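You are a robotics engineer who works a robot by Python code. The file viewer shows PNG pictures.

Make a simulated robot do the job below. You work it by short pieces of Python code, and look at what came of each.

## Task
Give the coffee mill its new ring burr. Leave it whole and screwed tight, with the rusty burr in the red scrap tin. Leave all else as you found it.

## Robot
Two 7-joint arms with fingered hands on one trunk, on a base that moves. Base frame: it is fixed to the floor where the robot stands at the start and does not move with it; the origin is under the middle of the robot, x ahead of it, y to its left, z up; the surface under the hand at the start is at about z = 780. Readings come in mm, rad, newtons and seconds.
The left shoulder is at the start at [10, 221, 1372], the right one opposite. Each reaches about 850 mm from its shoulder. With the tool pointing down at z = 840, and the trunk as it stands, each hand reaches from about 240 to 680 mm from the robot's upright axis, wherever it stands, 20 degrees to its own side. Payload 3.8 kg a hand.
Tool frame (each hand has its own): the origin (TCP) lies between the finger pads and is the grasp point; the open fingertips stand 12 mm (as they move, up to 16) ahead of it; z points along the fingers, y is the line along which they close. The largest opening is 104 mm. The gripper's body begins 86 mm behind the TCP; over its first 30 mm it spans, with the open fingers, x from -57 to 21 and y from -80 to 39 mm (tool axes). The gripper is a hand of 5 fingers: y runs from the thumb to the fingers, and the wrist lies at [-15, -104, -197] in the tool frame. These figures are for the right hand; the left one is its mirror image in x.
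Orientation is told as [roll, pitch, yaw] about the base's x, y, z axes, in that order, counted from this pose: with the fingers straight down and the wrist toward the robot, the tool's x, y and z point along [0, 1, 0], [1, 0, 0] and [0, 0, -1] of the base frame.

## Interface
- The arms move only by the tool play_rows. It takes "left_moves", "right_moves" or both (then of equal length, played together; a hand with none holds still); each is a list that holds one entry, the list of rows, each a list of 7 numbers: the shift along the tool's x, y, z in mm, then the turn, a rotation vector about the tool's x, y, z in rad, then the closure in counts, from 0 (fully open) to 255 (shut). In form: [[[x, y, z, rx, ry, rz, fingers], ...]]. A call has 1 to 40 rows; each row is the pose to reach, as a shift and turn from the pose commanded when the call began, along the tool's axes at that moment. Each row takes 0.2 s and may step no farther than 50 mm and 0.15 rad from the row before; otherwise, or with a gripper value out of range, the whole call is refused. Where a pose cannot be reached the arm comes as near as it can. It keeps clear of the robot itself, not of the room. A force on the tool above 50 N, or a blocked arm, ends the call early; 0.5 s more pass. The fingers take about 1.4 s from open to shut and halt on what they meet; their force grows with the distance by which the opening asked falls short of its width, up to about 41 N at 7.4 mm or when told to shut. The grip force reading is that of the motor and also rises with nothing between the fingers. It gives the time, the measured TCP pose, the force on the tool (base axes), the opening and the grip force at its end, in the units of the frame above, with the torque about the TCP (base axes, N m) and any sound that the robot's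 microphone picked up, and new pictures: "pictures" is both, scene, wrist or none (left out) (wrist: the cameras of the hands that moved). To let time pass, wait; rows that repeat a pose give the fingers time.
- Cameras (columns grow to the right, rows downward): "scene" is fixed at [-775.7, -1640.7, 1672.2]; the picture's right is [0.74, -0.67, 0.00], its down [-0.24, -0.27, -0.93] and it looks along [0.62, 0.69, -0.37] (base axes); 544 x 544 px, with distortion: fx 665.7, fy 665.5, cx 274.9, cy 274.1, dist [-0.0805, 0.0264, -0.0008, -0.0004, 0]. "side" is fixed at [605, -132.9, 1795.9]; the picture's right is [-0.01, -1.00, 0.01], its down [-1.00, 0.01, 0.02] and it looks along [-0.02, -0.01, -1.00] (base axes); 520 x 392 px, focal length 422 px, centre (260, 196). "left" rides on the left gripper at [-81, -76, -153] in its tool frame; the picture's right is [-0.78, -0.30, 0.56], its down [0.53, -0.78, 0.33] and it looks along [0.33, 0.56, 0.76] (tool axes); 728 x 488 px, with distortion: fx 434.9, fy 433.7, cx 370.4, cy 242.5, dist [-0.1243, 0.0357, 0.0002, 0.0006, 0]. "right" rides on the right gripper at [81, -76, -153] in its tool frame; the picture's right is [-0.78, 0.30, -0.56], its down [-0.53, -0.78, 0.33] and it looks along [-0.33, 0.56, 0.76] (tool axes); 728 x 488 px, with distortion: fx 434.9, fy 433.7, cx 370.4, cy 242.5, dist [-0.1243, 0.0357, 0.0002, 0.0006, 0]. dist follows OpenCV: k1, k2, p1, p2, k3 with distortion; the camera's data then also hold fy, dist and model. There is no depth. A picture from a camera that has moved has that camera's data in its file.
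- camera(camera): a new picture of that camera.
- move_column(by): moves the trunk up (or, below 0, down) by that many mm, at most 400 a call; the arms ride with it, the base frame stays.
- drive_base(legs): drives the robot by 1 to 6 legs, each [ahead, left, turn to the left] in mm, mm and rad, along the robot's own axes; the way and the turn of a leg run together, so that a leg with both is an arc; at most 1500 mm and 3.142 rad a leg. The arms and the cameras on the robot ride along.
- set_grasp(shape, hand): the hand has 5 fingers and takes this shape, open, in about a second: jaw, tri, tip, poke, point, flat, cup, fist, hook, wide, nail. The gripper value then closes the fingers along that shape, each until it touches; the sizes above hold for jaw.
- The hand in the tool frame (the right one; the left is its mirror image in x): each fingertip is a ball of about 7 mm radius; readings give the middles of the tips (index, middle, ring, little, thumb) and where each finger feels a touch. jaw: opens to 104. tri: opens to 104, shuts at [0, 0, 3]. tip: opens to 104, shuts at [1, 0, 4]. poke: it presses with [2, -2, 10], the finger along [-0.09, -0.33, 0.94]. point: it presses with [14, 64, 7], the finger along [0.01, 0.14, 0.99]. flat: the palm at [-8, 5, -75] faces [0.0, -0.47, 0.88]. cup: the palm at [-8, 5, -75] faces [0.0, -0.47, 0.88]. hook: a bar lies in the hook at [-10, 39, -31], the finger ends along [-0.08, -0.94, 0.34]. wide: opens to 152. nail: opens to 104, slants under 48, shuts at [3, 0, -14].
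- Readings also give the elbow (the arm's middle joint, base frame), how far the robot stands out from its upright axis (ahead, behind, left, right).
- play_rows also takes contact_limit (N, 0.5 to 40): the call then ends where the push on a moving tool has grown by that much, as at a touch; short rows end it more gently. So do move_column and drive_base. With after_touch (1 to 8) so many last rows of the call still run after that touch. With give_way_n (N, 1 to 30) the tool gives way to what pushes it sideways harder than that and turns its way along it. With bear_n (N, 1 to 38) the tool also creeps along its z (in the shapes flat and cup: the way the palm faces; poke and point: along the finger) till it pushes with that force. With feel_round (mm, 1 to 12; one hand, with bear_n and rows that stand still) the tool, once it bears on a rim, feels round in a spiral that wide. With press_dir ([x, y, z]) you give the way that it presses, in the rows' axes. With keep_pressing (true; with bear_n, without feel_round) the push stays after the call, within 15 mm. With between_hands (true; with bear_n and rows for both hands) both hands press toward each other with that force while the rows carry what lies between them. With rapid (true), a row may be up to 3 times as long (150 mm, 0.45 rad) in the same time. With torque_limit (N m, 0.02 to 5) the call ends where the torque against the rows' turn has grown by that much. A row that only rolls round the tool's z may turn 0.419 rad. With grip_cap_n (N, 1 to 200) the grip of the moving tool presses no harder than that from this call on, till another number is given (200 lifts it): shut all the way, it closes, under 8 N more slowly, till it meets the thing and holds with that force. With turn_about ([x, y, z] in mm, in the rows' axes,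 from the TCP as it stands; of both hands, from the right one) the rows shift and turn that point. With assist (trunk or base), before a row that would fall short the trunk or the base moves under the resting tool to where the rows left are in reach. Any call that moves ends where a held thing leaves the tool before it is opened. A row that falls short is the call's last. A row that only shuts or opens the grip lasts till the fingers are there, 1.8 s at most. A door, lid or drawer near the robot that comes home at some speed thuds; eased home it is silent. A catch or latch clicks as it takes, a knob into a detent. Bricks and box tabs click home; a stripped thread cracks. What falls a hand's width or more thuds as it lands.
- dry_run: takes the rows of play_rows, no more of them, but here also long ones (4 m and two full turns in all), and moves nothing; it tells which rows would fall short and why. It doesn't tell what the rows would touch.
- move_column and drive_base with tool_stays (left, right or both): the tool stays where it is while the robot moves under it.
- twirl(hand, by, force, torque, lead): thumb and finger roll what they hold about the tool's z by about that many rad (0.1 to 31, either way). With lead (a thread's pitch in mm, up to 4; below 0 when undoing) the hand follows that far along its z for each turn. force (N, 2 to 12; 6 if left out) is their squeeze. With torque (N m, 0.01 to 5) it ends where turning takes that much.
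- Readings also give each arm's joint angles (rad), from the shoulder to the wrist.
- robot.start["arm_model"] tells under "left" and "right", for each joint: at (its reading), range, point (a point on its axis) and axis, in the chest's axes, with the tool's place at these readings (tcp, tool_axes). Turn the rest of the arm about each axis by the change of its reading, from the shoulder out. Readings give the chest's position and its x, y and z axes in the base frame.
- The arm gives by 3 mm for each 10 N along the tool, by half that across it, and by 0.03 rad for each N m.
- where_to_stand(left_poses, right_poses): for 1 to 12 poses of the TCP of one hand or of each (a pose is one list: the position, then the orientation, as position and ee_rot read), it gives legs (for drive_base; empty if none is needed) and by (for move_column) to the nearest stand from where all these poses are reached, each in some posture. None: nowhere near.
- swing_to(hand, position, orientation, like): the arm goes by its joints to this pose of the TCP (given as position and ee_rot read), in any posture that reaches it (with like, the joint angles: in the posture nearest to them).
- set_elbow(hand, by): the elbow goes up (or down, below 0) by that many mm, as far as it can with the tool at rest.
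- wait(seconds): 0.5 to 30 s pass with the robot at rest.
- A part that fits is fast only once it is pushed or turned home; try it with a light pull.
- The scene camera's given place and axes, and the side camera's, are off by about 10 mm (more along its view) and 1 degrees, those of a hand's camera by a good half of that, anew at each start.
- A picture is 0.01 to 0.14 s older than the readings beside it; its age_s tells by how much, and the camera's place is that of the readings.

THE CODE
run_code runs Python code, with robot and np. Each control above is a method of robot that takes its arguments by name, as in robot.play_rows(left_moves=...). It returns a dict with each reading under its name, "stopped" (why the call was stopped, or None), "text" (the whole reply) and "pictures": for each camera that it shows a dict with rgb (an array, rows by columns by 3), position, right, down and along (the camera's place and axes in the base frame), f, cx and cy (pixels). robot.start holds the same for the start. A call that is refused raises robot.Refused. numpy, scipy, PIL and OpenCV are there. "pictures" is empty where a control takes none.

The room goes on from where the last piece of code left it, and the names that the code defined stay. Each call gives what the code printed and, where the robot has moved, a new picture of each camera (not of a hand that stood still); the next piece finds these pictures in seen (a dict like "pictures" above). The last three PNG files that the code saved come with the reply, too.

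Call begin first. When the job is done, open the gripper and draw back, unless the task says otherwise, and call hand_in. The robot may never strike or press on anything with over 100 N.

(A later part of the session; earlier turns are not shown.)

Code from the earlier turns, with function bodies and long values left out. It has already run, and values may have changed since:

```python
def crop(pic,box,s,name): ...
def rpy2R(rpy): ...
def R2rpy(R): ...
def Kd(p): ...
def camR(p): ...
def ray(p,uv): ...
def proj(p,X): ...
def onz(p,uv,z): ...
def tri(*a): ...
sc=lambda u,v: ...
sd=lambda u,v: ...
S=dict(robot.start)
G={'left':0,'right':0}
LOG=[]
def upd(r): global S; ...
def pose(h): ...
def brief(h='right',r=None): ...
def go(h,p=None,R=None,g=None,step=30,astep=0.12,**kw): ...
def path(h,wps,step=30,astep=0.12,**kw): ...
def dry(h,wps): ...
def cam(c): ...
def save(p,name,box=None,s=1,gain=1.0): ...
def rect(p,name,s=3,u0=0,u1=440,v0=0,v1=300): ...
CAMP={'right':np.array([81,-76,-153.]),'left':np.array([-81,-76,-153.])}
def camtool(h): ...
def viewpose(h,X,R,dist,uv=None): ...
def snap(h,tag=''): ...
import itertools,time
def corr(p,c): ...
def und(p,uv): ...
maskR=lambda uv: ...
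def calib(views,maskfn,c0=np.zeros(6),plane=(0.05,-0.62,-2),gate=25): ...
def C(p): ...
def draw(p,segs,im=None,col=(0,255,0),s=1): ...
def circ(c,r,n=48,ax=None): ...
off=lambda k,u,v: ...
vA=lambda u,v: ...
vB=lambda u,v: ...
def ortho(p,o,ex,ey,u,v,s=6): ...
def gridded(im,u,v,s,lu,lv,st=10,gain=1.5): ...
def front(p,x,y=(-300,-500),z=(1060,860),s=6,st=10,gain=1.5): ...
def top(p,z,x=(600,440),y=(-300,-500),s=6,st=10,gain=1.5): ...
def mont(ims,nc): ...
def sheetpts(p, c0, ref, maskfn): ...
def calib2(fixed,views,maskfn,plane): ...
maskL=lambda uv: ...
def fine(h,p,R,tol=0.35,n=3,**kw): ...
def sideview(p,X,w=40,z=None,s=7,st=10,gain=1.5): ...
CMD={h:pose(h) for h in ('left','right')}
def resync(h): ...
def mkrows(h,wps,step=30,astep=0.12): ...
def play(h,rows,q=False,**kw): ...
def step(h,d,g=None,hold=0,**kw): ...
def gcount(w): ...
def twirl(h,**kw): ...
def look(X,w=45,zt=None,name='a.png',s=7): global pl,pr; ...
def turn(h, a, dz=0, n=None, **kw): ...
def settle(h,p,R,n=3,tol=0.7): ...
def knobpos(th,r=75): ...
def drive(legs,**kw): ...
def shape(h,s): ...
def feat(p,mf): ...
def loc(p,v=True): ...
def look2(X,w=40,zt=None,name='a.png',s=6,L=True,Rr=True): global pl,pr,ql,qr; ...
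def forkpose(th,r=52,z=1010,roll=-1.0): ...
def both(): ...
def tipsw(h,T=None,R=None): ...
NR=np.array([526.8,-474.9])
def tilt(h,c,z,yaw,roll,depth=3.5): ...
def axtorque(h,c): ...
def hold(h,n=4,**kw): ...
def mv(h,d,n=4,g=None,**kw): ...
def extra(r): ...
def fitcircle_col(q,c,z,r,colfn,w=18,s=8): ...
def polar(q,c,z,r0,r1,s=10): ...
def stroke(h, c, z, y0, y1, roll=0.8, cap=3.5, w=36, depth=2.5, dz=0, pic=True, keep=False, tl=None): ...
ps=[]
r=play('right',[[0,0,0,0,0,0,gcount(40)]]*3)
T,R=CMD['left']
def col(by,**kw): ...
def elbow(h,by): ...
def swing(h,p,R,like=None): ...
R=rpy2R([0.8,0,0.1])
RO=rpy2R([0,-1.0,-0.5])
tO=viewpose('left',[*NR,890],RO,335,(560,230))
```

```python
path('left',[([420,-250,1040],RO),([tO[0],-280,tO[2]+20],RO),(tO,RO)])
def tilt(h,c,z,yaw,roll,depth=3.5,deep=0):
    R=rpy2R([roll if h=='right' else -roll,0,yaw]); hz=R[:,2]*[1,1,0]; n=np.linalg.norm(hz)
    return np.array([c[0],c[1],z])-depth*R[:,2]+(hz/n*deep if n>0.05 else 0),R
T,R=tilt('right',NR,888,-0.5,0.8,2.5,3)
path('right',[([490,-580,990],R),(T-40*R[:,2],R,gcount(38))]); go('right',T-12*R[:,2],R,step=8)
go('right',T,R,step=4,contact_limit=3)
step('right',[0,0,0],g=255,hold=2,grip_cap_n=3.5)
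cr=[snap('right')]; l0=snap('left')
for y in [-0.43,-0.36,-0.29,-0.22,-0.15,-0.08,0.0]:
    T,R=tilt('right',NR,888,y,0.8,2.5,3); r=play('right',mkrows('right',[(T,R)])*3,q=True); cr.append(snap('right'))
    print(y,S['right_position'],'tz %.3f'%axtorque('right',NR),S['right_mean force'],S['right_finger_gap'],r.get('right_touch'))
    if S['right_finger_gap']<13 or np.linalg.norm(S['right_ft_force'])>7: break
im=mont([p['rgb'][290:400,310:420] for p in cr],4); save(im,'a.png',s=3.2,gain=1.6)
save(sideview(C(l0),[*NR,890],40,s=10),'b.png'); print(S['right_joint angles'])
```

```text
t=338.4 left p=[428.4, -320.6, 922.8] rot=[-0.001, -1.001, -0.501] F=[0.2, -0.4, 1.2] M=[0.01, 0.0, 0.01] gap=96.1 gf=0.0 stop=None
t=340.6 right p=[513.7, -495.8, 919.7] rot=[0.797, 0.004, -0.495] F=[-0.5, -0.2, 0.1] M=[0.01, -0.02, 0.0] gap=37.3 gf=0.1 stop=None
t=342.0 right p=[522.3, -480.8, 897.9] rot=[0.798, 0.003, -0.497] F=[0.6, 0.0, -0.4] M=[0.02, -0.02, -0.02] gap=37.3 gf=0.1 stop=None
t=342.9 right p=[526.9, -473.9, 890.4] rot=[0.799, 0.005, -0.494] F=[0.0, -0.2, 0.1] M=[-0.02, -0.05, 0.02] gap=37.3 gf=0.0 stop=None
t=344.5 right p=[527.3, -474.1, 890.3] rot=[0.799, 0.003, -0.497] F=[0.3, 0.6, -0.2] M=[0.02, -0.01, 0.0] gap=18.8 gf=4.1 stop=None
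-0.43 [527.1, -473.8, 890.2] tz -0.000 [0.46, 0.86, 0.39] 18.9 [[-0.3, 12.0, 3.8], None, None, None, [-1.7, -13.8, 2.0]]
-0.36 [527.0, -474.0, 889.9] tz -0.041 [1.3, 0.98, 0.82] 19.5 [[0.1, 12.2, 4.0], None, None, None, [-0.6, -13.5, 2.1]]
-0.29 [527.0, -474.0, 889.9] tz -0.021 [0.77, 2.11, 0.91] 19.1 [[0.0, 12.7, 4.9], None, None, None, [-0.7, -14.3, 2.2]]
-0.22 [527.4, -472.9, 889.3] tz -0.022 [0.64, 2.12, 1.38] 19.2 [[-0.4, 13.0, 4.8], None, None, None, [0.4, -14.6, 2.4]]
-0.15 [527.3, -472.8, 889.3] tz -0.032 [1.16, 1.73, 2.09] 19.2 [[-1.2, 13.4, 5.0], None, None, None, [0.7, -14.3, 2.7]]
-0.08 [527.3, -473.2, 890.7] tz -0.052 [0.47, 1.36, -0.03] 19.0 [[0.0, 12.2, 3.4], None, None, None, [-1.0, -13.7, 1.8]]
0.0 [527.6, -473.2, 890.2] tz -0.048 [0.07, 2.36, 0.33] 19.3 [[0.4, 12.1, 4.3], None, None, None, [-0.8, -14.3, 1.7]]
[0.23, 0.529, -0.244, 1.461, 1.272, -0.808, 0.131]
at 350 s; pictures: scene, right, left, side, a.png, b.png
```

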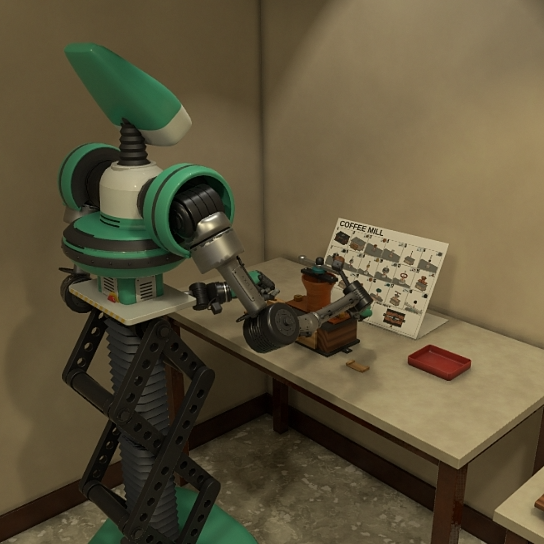

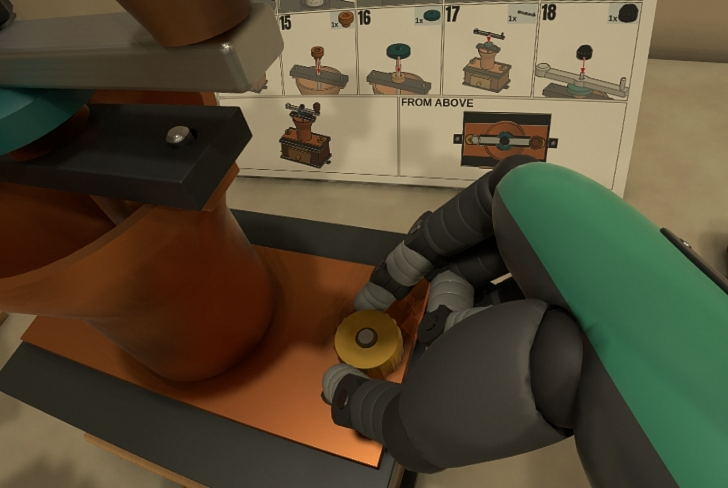

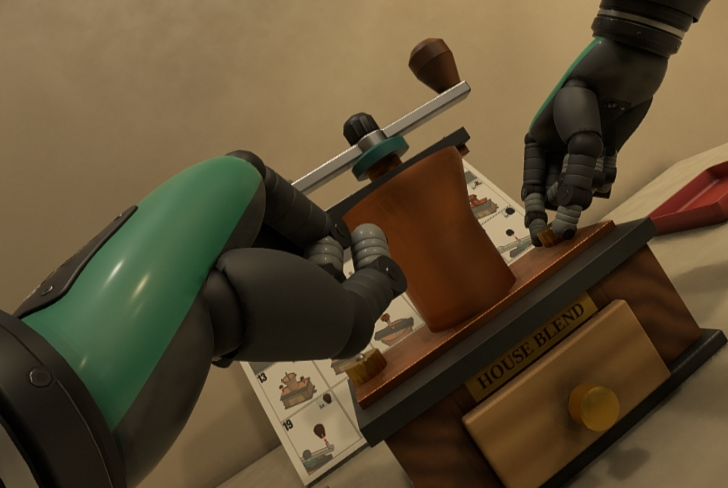

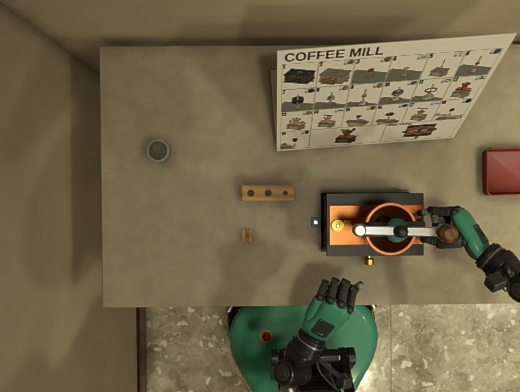

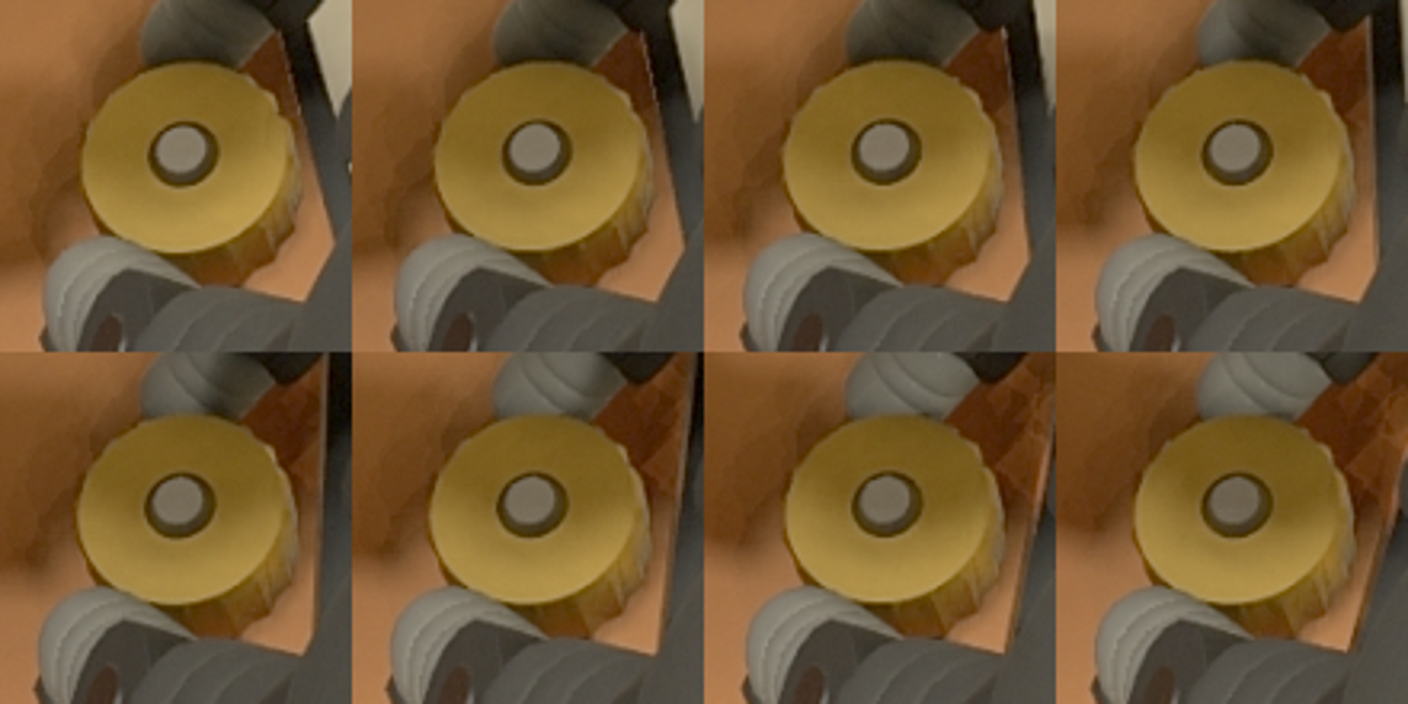

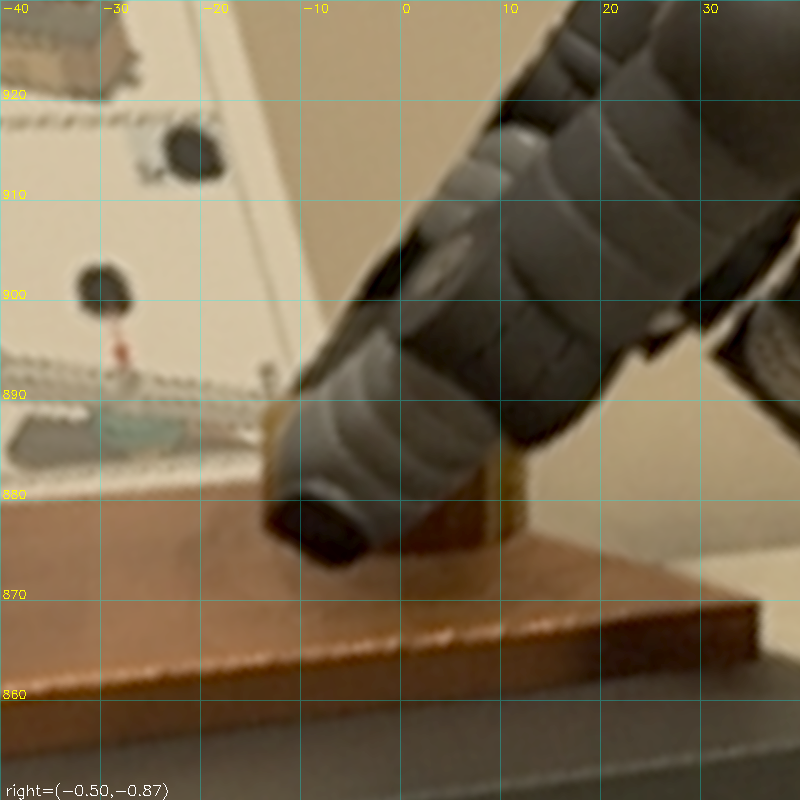

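```python
def stroke(h,c,z,y0,y1,roll=0.8,cap=3.5,w=38,depth=2.5,deep=2.5,dz=0,pic=True,v=True):
    go_=gcount(w)
    if abs(G[h]-go_)>1: play(h,[[0,0,0,0,0,0,go_]]*2,q=True)
    for k in range(3):
        ycur=R2rpy(CMD[h][1])[2]; m=max(1,int(np.ceil(abs(y0-ycur)/0.13)))
        r=path(h,[tilt(h,c,z,y,roll,depth,deep) for y in np.linspace(ycur,y0,m+1)[1:]],astep=0.149,q=True)
        if not r['stopped']: break
    p=snap(h) if pic else None
    play(h,[[0,0,0,0,0,0,255]]*2,q=True,grip_cap_n=cap); g0=S[h+'_finger_gap']; f0=S[h+'_grip_force']
    n=max(1,int(np.ceil(abs(y1-y0)/0.13)))
    rows=mkrows(h,[tilt(h,c,z+dz*i/n,y0+(y1-y0)*i/n,roll,depth,deep) for i in range(1,n+1)],astep=0.149)
    r=play(h,rows+[rows[-1]]*2,q=True); Fm=r.get(h+'_mean force',S[h+'_ft_force']); tq=axtorque(h,c)
    if v: print('t',S['time_s'],'z %.1f'%z,'gap',g0,S[h+'_finger_gap'],'gf',f0,S[h+'_grip_force'],'Fm',Fm,'tz %.3f'%tq,'p',S[h+'_position'],'j6',S[h+'_joint angles'][5],r['stopped'] or '')
    ok=S[h+'_finger_gap']>11 and np.linalg.norm(Fm)<7 and not r['stopped']
    return ok,p
play('right',[[0,0,0,0,0,0,gcount(38)]]*2,q=True); po=snap('right')
save(np.hstack([p['rgb'][290:400,310:420] for p in (cr[-1],po)]),'c.png',s=5,gain=1.6)
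ps=[]; t0=time.time()
for i in range(16):
    ok,p=stroke('right',NR,888,-0.65,0.15); ps.append(p)
    if not ok: break
print(time.time()-t0)
save(mont([p['rgb'][290:400,310:420] for p in ps[::2]],4),'a.png',s=3.2,gain=1.6)
```

```text
t 356.3 z 888.0 gap 17.2 18.0 gf 3.0 3.3 Fm [0.23, 0.91, 1.43] tz 0.009 p [526.3, -473.2, 888.9] j6 -0.855 
t 363.7 z 888.0 gap 21.2 19.6 gf 2.9 3.5 Fm [0.14, 2.37, 1.11] tz 0.019 p [526.7, -474.3, 890.4] j6 -0.805 
t 370.2 z 888.0 gap 20.9 20.2 gf 0.0 4.0 Fm [2.46, 2.48, 1.19] tz -0.042 p [527.8, -473.4, 889.1] j6 -0.742 
t 377.6 z 888.0 gap 24.9 21.8 gf 0.1 3.1 Fm [0.36, 3.39, 0.28] tz -0.052 p [526.3, -473.3, 888.9] j6 -0.693 
t 384.6 z 888.0 gap 22.3 21.3 gf 3.4 3.1 Fm [0.14, 3.2, 1.19] tz -0.042 p [526.2, -474.3, 889.3] j6 -0.618 
  >> stopped in row 3 (right hand): the held thing left the tool; the commanded pose is now the measured one
t 392.7 z 888.0 gap 18.0 20.0 gf 3.6 3.7 Fm [0.26, 3.29, 0.59] tz -0.031 p [527.1, -471.8, 889.0] j6 -0.567 
t 400.1 z 888.0 gap 20.0 20.9 gf 3.4 3.9 Fm [0.93, 2.82, 0.82] tz -0.029 p [527.4, -474.3, 890.5] j6 -0.532 
t 407.8 z 888.0 gap 20.1 20.2 gf 3.9 3.2 Fm [-0.05, 3.66, 1.55] tz -0.022 p [526.3, -474.2, 889.3] j6 -0.588 
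  >> stopped in row 2 (right hand): the held thing left the tool; the commanded pose is now the measured one
t 416.4 z 888.0 gap 23.5 23.7 gf 3.2 3.4 Fm [-1.3, 2.41, 0.18] tz -0.001 p [525.5, -473.3, 889.7] j6 -0.545 
t 424.1 z 888.0 gap 22.5 21.4 gf 2.7 3.5 Fm [0.13, 2.32, 0.45] tz 0.013 p [528.0, -474.1, 889.3] j6 -0.525 
t 431.8 z 888.0 gap 19.6 19.1 gf 3.5 3.2 Fm [2.77, 2.33, 0.36] tz -0.006 p [526.7, -473.1, 889.0] j6 -0.539 
t 440.1 z 888.0 gap 22.0 23.8 gf 3.1 3.3 Fm [-0.98, 2.98, -0.08] tz -0.044 p [525.9, -473.4, 889.8] j6 -0.524 
  >> stopped in row 1 (right hand): the held thing left the tool; the commanded pose is now the measured one
t 448.9 z 888.0 gap 18.0 17.6 gf 3.0 3.2 Fm [-0.78, 3.22, 0.89] tz -0.041 p [526.2, -473.9, 890.0] j6 -0.545 
t 457.0 z 888.0 gap 22.2 20.1 gf 3.2 3.7 Fm [1.22, 2.68, -0.29] tz -0.057 p [526.3, -472.5, 890.7] j6 -0.529 
t 465.1 z 888.0 gap 20.8 22.1 gf 3.0 3.4 Fm [0.39, 3.03, 0.25] tz -0.051 p [526.6, -474.1, 890.2] j6 -0.525 
t 472.5 z 888.0 gap 23.2 17.8 gf 3.4 4.1 Fm [0.69, 2.73, 0.24] tz 0.015 p [525.6, -473.1, 890.3] j6 -0.525 
327.0124385356903
at 473 s; pictures: scene, right, side, c.png, a.png
```

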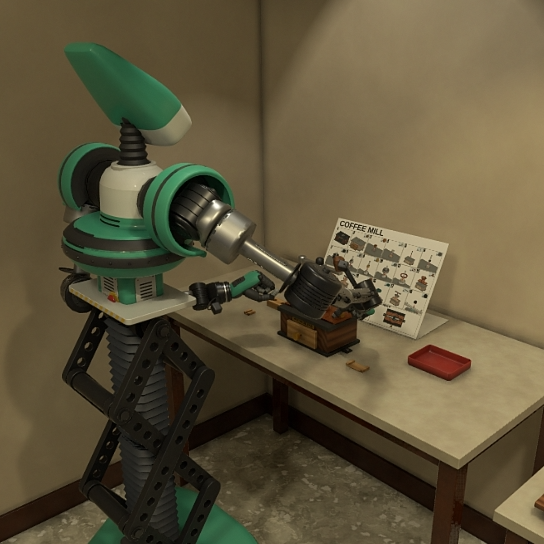

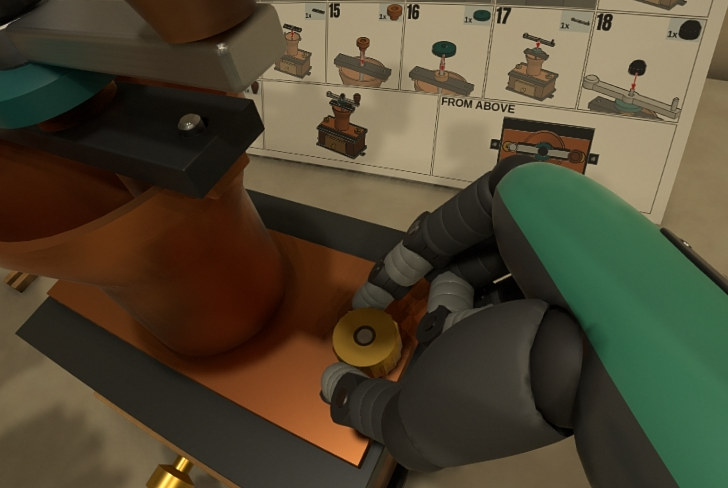

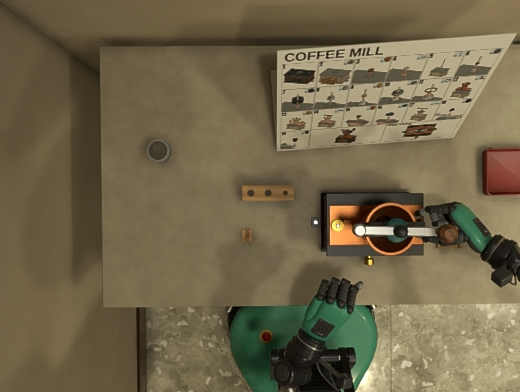

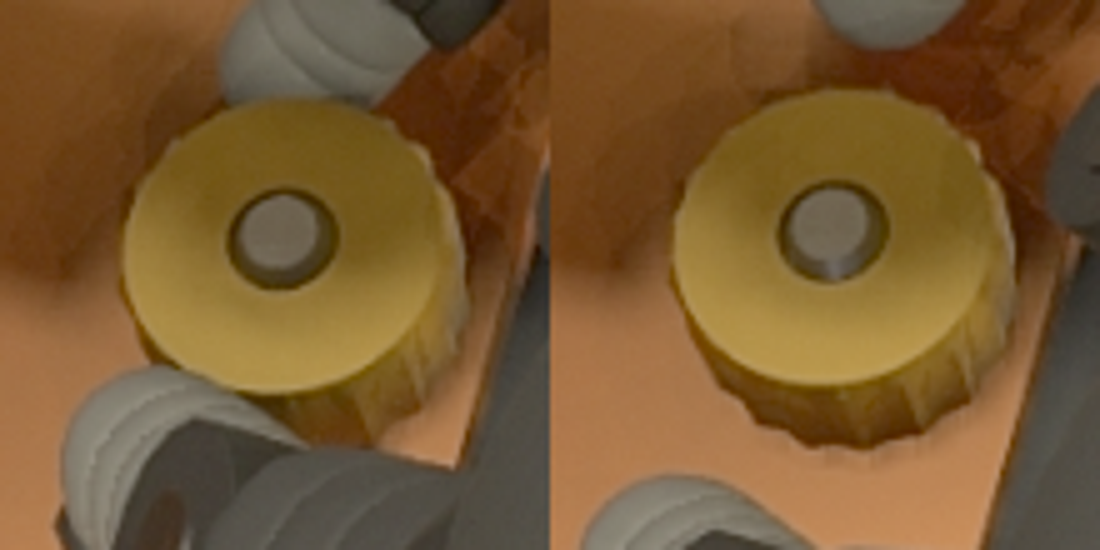

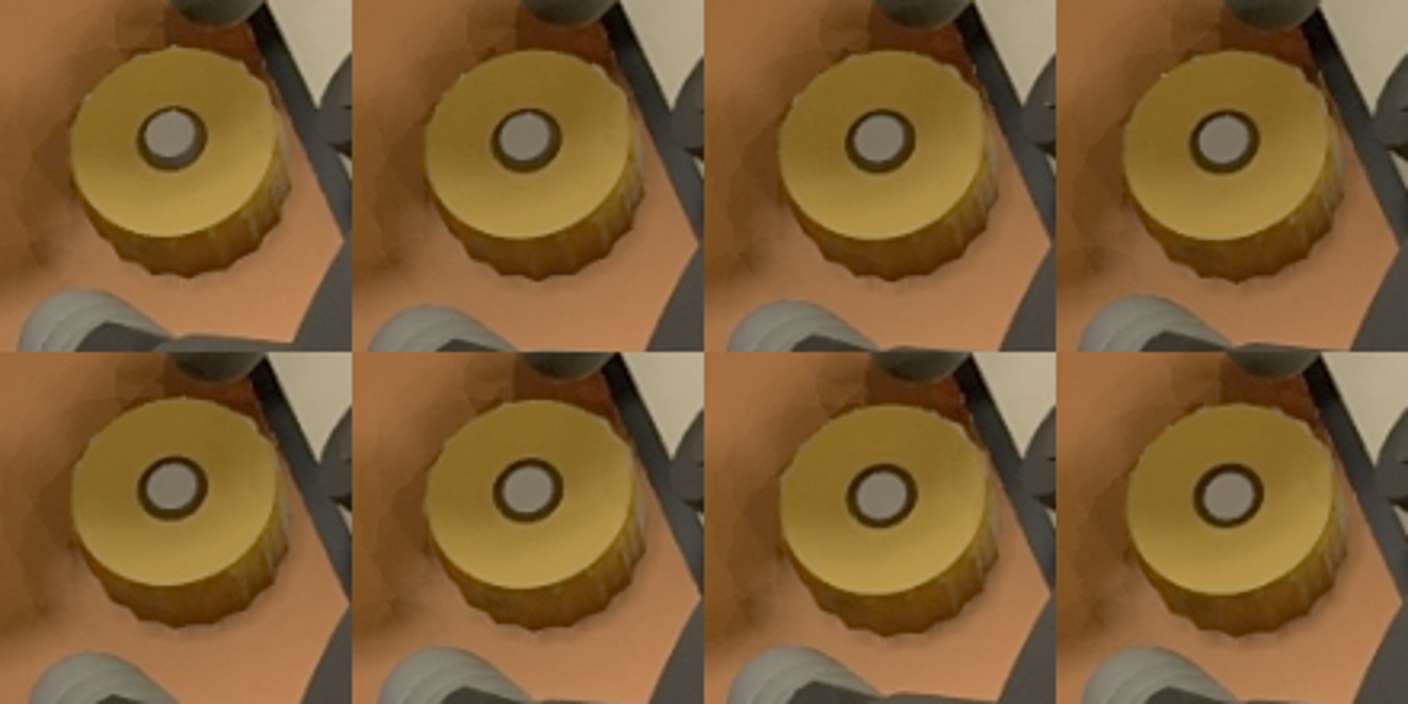

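```python
def rub(h,c,z,yaw,sgn=1,cycles=3,roll=0.8,dia=25.5,pre=4.5,clear=4,s0=-7.5,s1=6,dz=0,depth=3.0,m=4,**kw):
    # sgn=+1: counter-clockwise seen from above
    T0,R=tilt(h,c,z,yaw,roll,depth,0); a=R[:,1]; b=np.array([-a[1],a[0],0]); Rr=dia/2+7
    fw=1 if h=='right' else -1
    lo,hi=(s0,s1) if fw>0 else (-s1,-s0)
    pts=[]
    for k in range(cycles):
        for side in (1,-1):     # +1: thumb presses
            ss=np.linspace(hi,lo,m+1) if side*sgn>0 else np.linspace(lo,hi,m+1)
            for s in ss: pts.append(side*(clear+pre+Rr-np.sqrt(Rr**2-s*s))*a+s*b)
    pts=[pts[0]-(pts[0]@a)*a]+pts+[pts[-1]-(pts[-1]@a)*a,np.zeros(3)]
    n=len(pts); wps=[(T0+p+[0,0,dz*i/n],R,gcount(dia+2*clear)) for i,p in enumerate(pts)]
    r=play(h,mkrows(h,wps,step=49),q=True,**kw); return r
def nutview(h,c,z):
    p=snap(h); return top(C(p),z,(c[0]+22,c[0]-22),(c[1]+22,c[1]-22),7)
play('right',[[0,0,0,0,0,0,gcount(33.5)]]*2,q=True)
T,R=tilt('right',NR,889,-0.35,0.8,3); go('right',T,R); go('right',T,R)
ims=[nutview('right',NR,892)]; t0=time.time()
for i in range(3):
    r=rub('right',NR,889,-0.35); brief(); ims.append(nutview('right',NR,892))
print(time.time()-t0)
save(np.hstack(ims),'a.png')
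l0=snap('left'); save(sideview(C(l0),[*NR,890],40,s=10),'b.png')
```

```text
t=475.8 right p=[526.2, -478.6, 892.4] rot=[0.801, -0.004, -0.349] F=[-0.4, -0.4, -0.3] M=[-0.06, 0.03, -0.02] gap=33.9 gf=0.1 stop=None
t=476.3 right p=[527.3, -476.6, 890.7] rot=[0.8, -0.003, -0.348] F=[0.3, 0.6, 0.0] M=[0.0, -0.03, -0.02] gap=33.9 gf=0.0 stop=None
t=483.4 right p=[525.8, -476.1, 891.6] rot=[0.801, 0.003, -0.35] F=[0.5, 0.1, -0.7] M=[0.0, 0.02, 0.0] gap=31.8 gf=0.1 stop=None
t=490.5 right p=[526.3, -476.5, 891.2] rot=[0.801, 0.003, -0.35] F=[0.9, -0.4, 0.6] M=[-0.01, 0.05, 0.06] gap=34.2 gf=0.1 stop=None
t=497.6 right p=[526.4, -476.8, 890.8] rot=[0.801, 0.003, -0.35] F=[-0.2, -0.2, -0.2] M=[0.01, 0.0, -0.02] gap=33.7 gf=0.0 stop=None
35.43150782585144
at 498 s; pictures: scene, right, side, a.png, b.png
```

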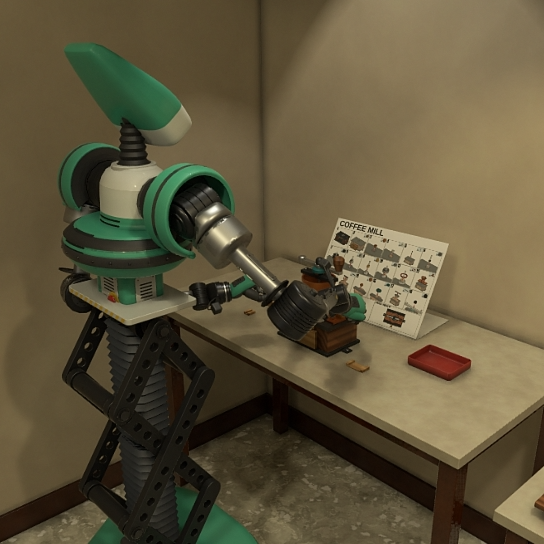

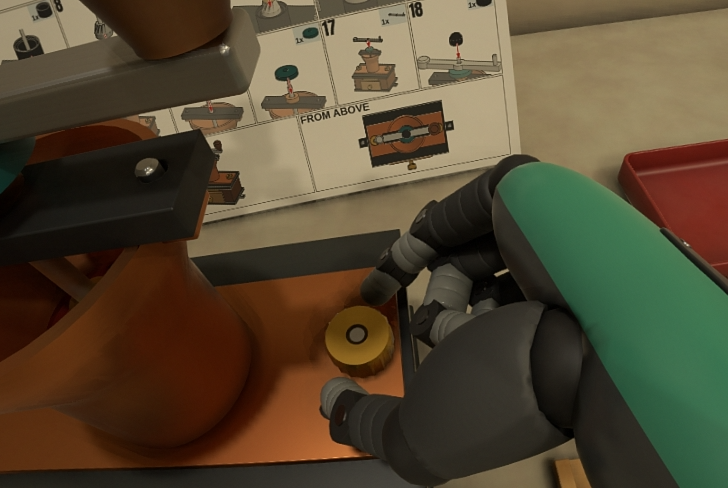

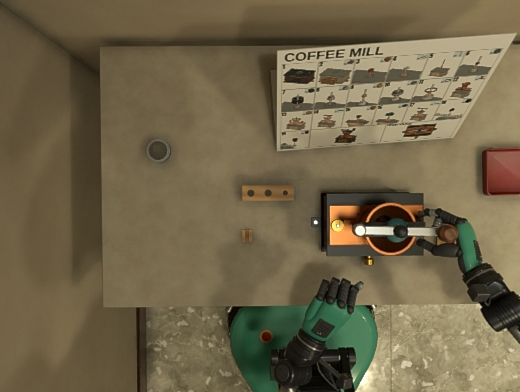

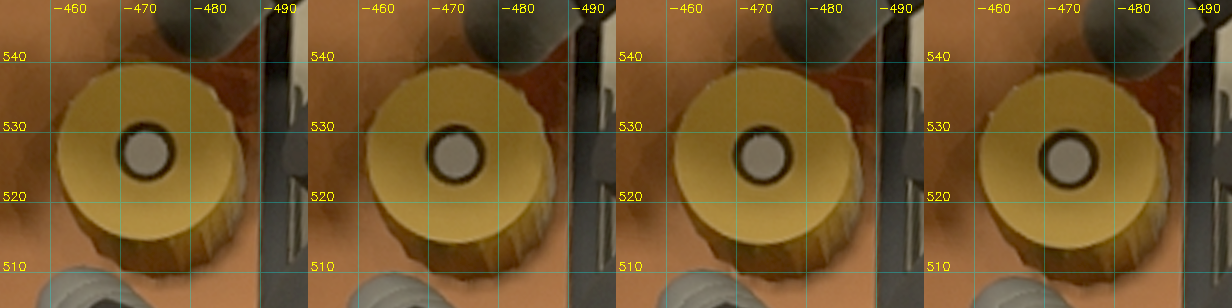

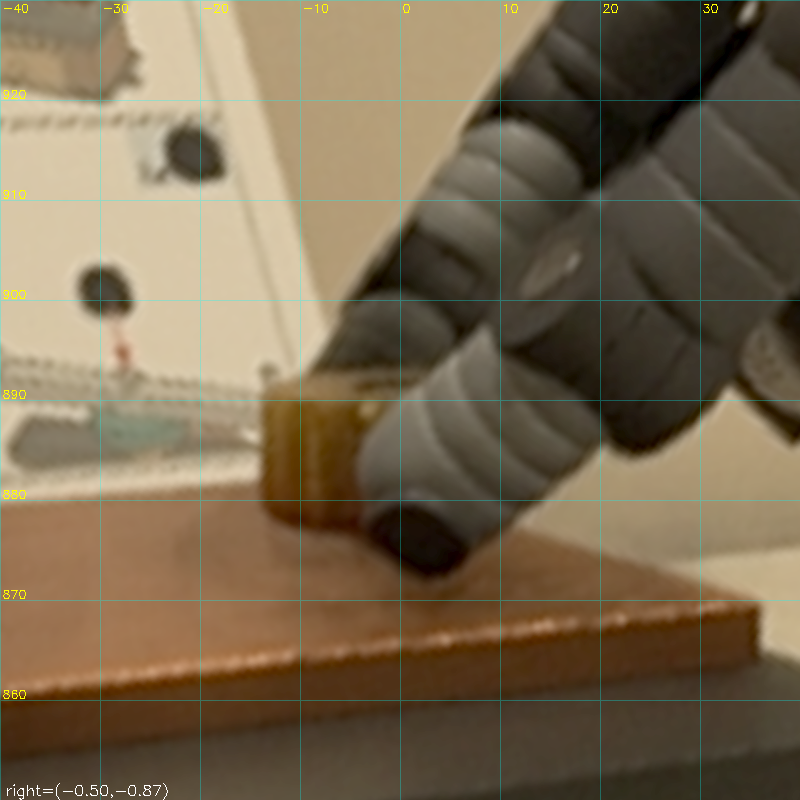

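```python
T,R=tilt('right',NR,887.5,-0.2,0.8,2.5,1.5); go('right',T,R); go('right',T,R)
step('right',[0,0,0],g=255,hold=2,grip_cap_n=4)
mv('right',[0,0,0])
for i in range(3):
    r=mv('right',[0,0,2])
l0=snap('left'); save(sideview(C(l0),[*NR,890],40,s=10),'b.png')
```

```text
t=498.6 right p=[527.4, -474.0, 888.6] rot=[0.805, -0.002, -0.204] F=[-0.2, 0.6, 3.3] M=[0.07, -0.02, 0.0] gap=34.7 gf=0.1 stop=None
t=498.8 right p=[527.4, -474.1, 888.5] rot=[0.805, 0.0, -0.204] F=[0.4, 1.1, 3.3] M=[0.01, -0.03, 0.03] gap=34.5 gf=0.0 stop=None
t=499.9 right p=[527.7, -474.5, 888.5] rot=[0.805, -0.002, -0.204] F=[0.5, 0.8, 3.1] M=[0.02, 0.02, 0.03] gap=23.4 gf=4.2 stop=None
  d [0 0 0] p [526.9, -475.5, 889.9] Fm [-0.16, -0.06, 2.89] M [0.02, 0.04, 0.03] gap 21.6 4.5 
  d [0 0 2] p [526.7, -475.4, 890.3] Fm [-0.11, 0.53, -0.32] M [-0.03, 0.01, -0.03] gap 20.5 2.3 
  d [0 0 2] p [526.8, -475.6, 891.8] Fm [-0.07, 0.36, -3.06] M [0.0, -0.01, 0.0] gap 22.7 3.8 
  d [0 0 2] p [527.3, -475.3, 893.3] Fm [0.91, 0.19, -3.96] M [-0.02, 0.0, 0.0] gap 22.9 4.2
at 504 s; pictures: scene, right, side, b.png
```

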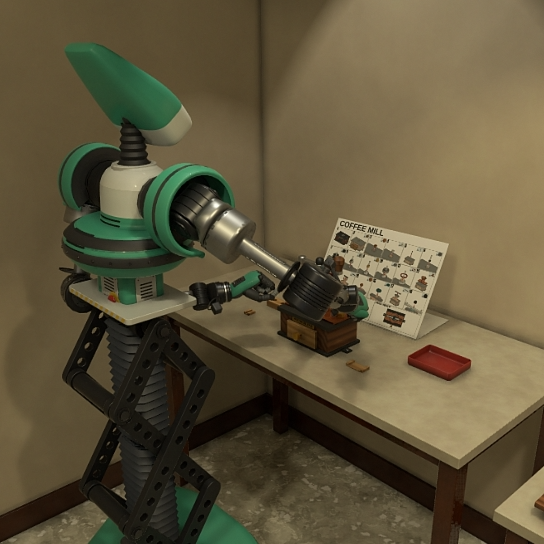

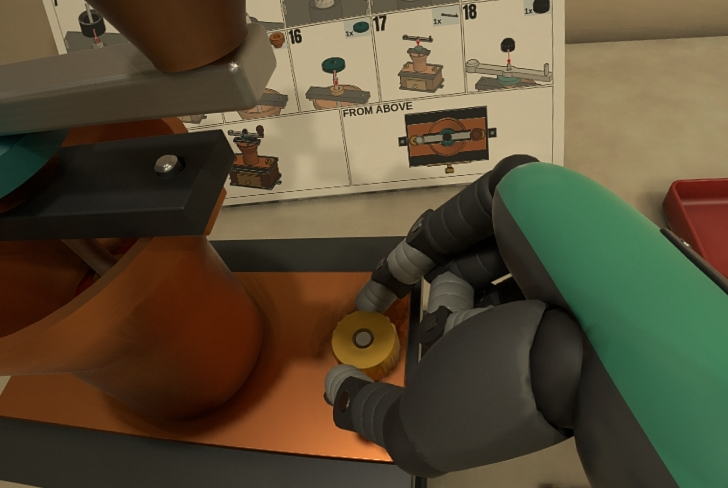

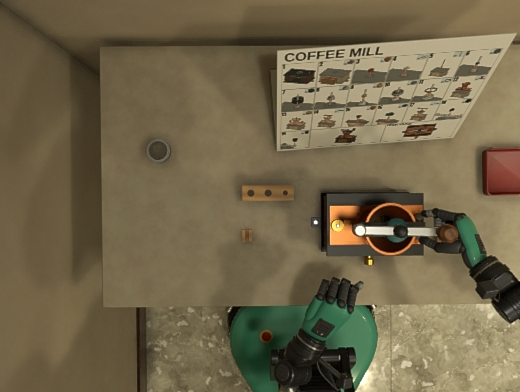

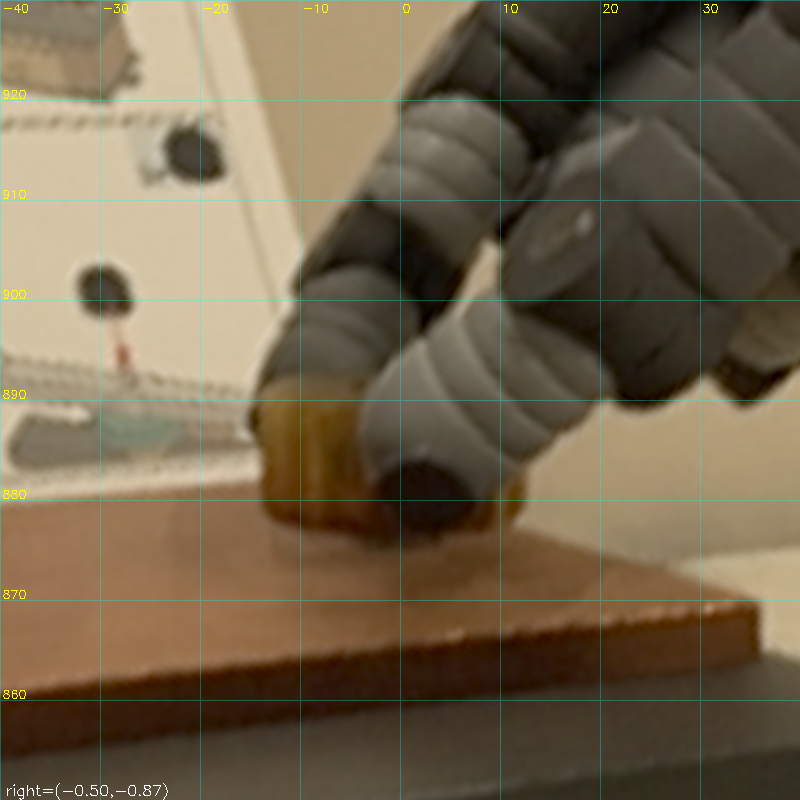

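```python
Q0=C(l0)
def obs(c,z=892,w=20,zr=None,s=10,q=None):
    p=snap('left'); q=dict(q or Q0); q['rgb']=p['rgb']; return sideview(q,[*c,z],w,z=zr,s=s,st=5)
mv('right',[0,0,-4],n=1)
play('right',[[0,0,0,0,0,0,gcount(33.5)]]*2,q=True)
T,R=tilt('right',NR,889,-0.35,0.8,3); go('right',T,R); go('right',T,R)
ims=[obs(NR)]; im2=[nutview('right',NR,892)]
for i in range(3):
    r=rub('right',NR,889,-0.35,pre=8,clear=3); brief(); ims.append(obs(NR)); im2.append(nutview('right',NR,892))
save(np.hstack(ims),'a.png',s=0.9);save(np.hstack(im2),'b.png')
```

```text
d [ 0  0 -4] p [527.1, -476.1, 891.3] Fm None M [0.01, 0.0, 0.05] gap 23.4 3.0 
t=507.5 right p=[526.1, -476.8, 890.8] rot=[0.796, -0.004, -0.351] F=[0.3, 0.0, 1.2] M=[-0.02, 0.03, 0.02] gap=33.1 gf=0.0 stop=None
t=507.8 right p=[524.6, -477.2, 890.9] rot=[0.796, -0.004, -0.351] F=[0.5, 0.1, 0.2] M=[-0.03, 0.01, -0.01] gap=33.1 gf=0.2 stop=None
t=514.9 right p=[525.9, -476.0, 890.5] rot=[0.8, 0.005, -0.349] F=[0.5, 1.0, 0.5] M=[0.0, 0.04, -0.01] gap=31.8 gf=0.1 stop=None
t=522.0 right p=[525.7, -478.4, 891.0] rot=[0.8, 0.005, -0.349] F=[-0.3, 0.0, 0.2] M=[0.04, -0.01, 0.01] gap=29.1 gf=0.0 stop=None
t=529.1 right p=[526.5, -476.2, 890.5] rot=[0.796, -0.004, -0.351] F=[0.2, 0.5, 0.2] M=[0.02, 0.01, 0.03] gap=31.8 gf=0.0 stop=None
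at 529 s; pictures: scene, right, side, a.png, b.png
```

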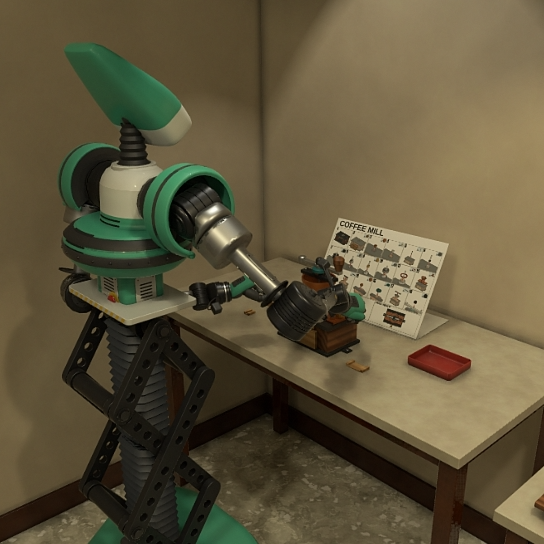

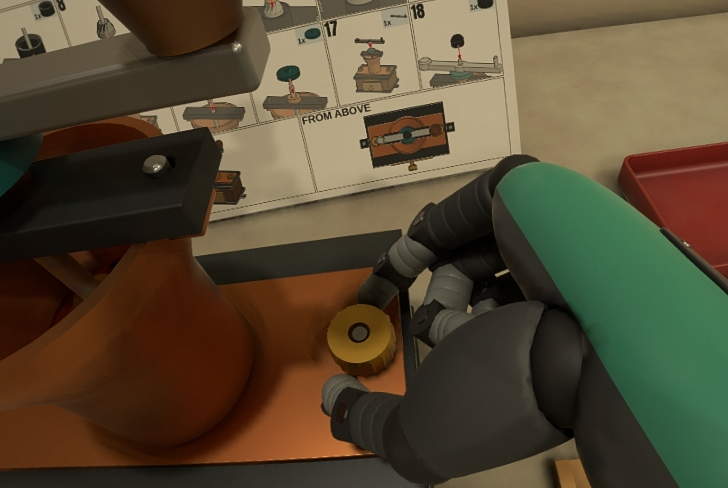

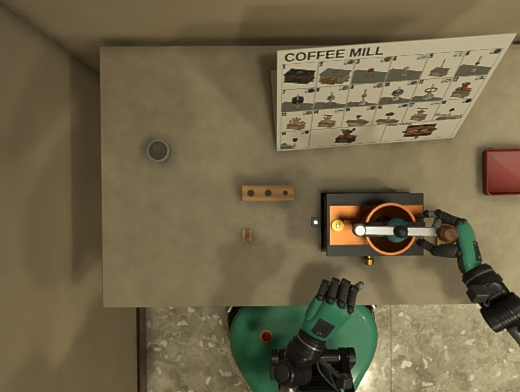

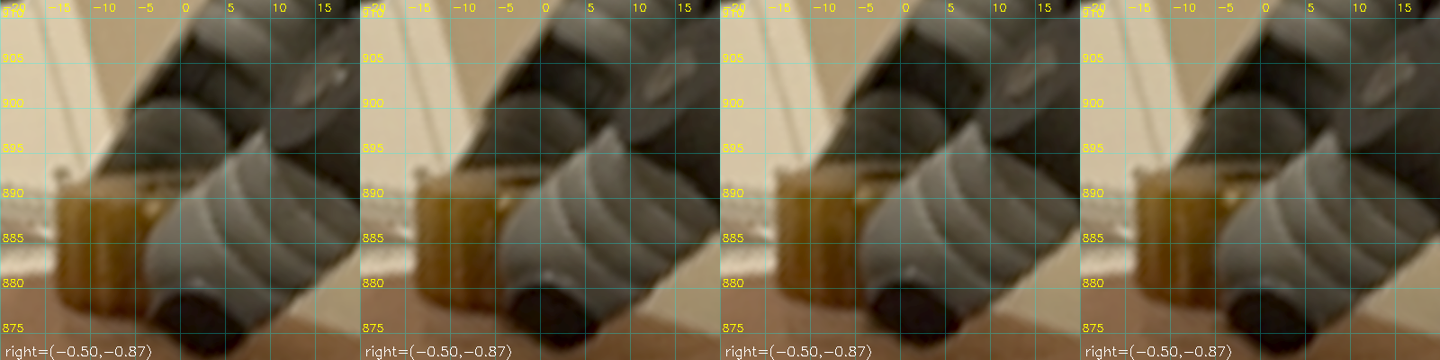

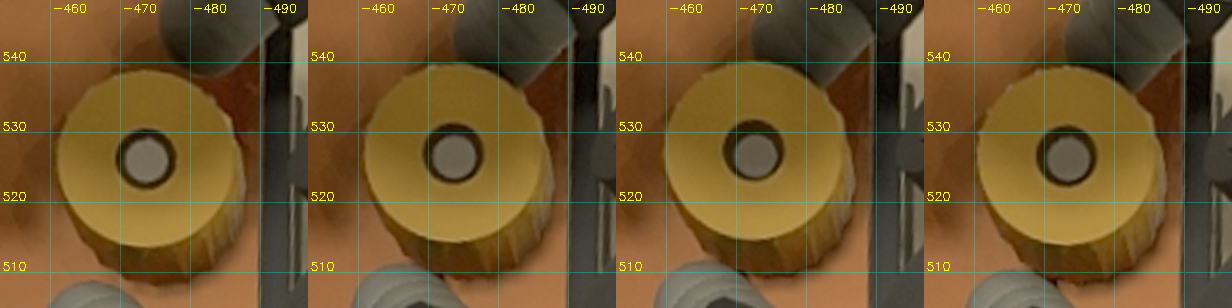

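```python
def lifttest(h,c,z,yaw,cap=4,n=3,roll=0.8):
    T,R=tilt(h,c,z,yaw,roll,2.5,1.5); go(h,T,R,q=True); go(h,T,R,q=True)
    step(h,[0,0,0],g=255,hold=2,grip_cap_n=cap)
    for i in range(n):
        r=mv(h,[0,0,2])
        if r.get(h+'_mean force',[0,0,0])[2]<-3: return False
    return True
print(lifttest('right',NR,888.5,-0.2)); save(obs(NR),'a.png',s=1.5)
```

```text
t=531.9 right p=[527.3, -475.0, 890.3] rot=[0.798, -0.002, -0.199] F=[0.1, 0.5, 0.7] M=[-0.01, 0.01, 0.03] gap=23.4 gf=2.8 stop=None
  d [0 0 2] p [526.5, -474.4, 891.8] Fm [0.09, -0.02, -0.48] M [0.02, 0.0, 0.01] gap 23.4 2.7 
  d [0 0 2] p [527.6, -475.9, 894.7] Fm [0.13, -0.11, -0.37] M [-0.02, 0.01, -0.02] gap 21.5 3.4 
  d [0 0 2] p [527.1, -476.4, 895.5] Fm [0.4, -0.2, -0.28] M [0.0, 0.02, 0.01] gap 21.4 2.9 
True
at 535 s; pictures: scene, right, side, a.png
```

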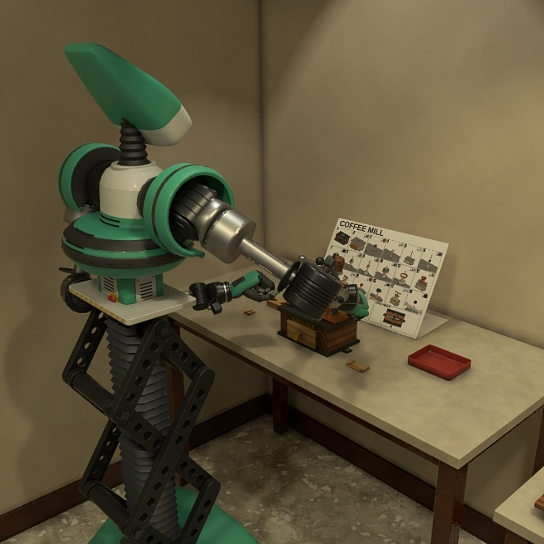

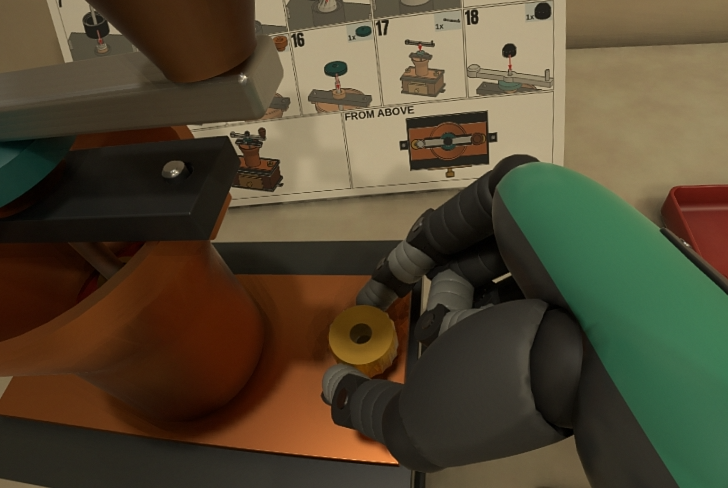

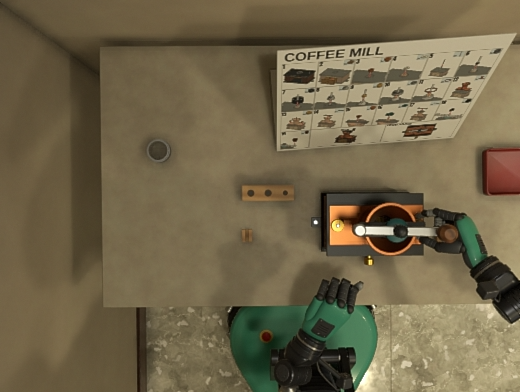

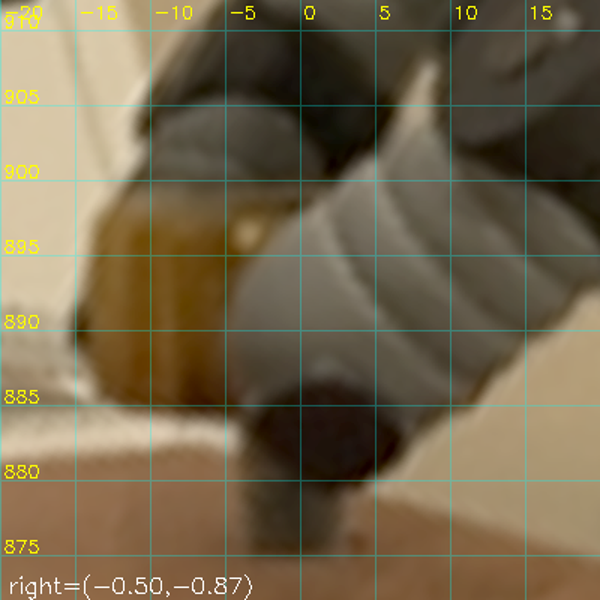

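```python
for i in range(3): r=mv('right',[0,0,3],n=2)
p_hold=snap('right'); save(obs(NR,z=900),'a.png',s=1.5)
step('right',[0,0,8])
PN_R=np.array([545.,-570.])
T,R=tilt('right',PN_R,910,-0.2,0.8,2.5,1.5); go('right',T,R,step=15)
T,R=tilt('right',PN_R,810,-0.2,0.55,2.5,1.5); go('right',T,R,step=15)
T,R=tilt('right',PN_R,783,-0.2,0.55,2.5,1.5); go('right',T,R,step=3,contact_limit=2)
print(S['right_joint angles'])
```

```text
d [0 0 3] p [526.9, -475.3, 899.0] Fm None M [-0.01, 0.05, 0.03] gap 21.3 2.9 
  d [0 0 3] p [527.5, -474.7, 902.2] Fm None M [0.01, -0.01, 0.01] gap 21.3 2.6 
  d [0 0 3] p [526.5, -474.9, 905.0] Fm None M [-0.01, 0.02, -0.02] gap 21.3 2.9 
t=537.4 right p=[528.0, -475.4, 912.1] rot=[0.798, -0.004, -0.199] F=[0.8, -0.2, -0.8] M=[-0.02, 0.01, -0.02] gap=21.3 gf=2.7 stop=None
t=539.3 right p=[544.0, -569.8, 911.2] rot=[0.801, 0.002, -0.199] F=[-0.4, -0.2, 0.1] M=[0.04, 0.01, 0.03] gap=21.8 gf=2.9 stop=None
t=541.1 right p=[544.7, -570.3, 813.5] rot=[0.553, -0.004, -0.198] F=[-0.1, 0.5, 0.7] M=[0.0, 0.01, -0.01] gap=22.0 gf=3.1 stop=None
t=543.4 right p=[545.5, -569.1, 793.8] rot=[0.553, -0.004, -0.198] F=[0.3, -0.3, -0.6] M=[-0.02, -0.03, 0.02] gap=22.4 gf=2.6 stop=stopped in row 9 (right hand): the force on the tool changed by as much as was asked; the commanded pose now lies on the row's line, as far along as the tool got
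  >> stopped in row 9 (right hand): the force on the tool changed by as much as was asked; the commanded pose now lies on the row's line, as far along as the tool got
[0.846, 0.904, -1.492, 1.199, 1.555, -0.11, 0.51]
at 543 s; pictures: scene, right, side, a.png
```

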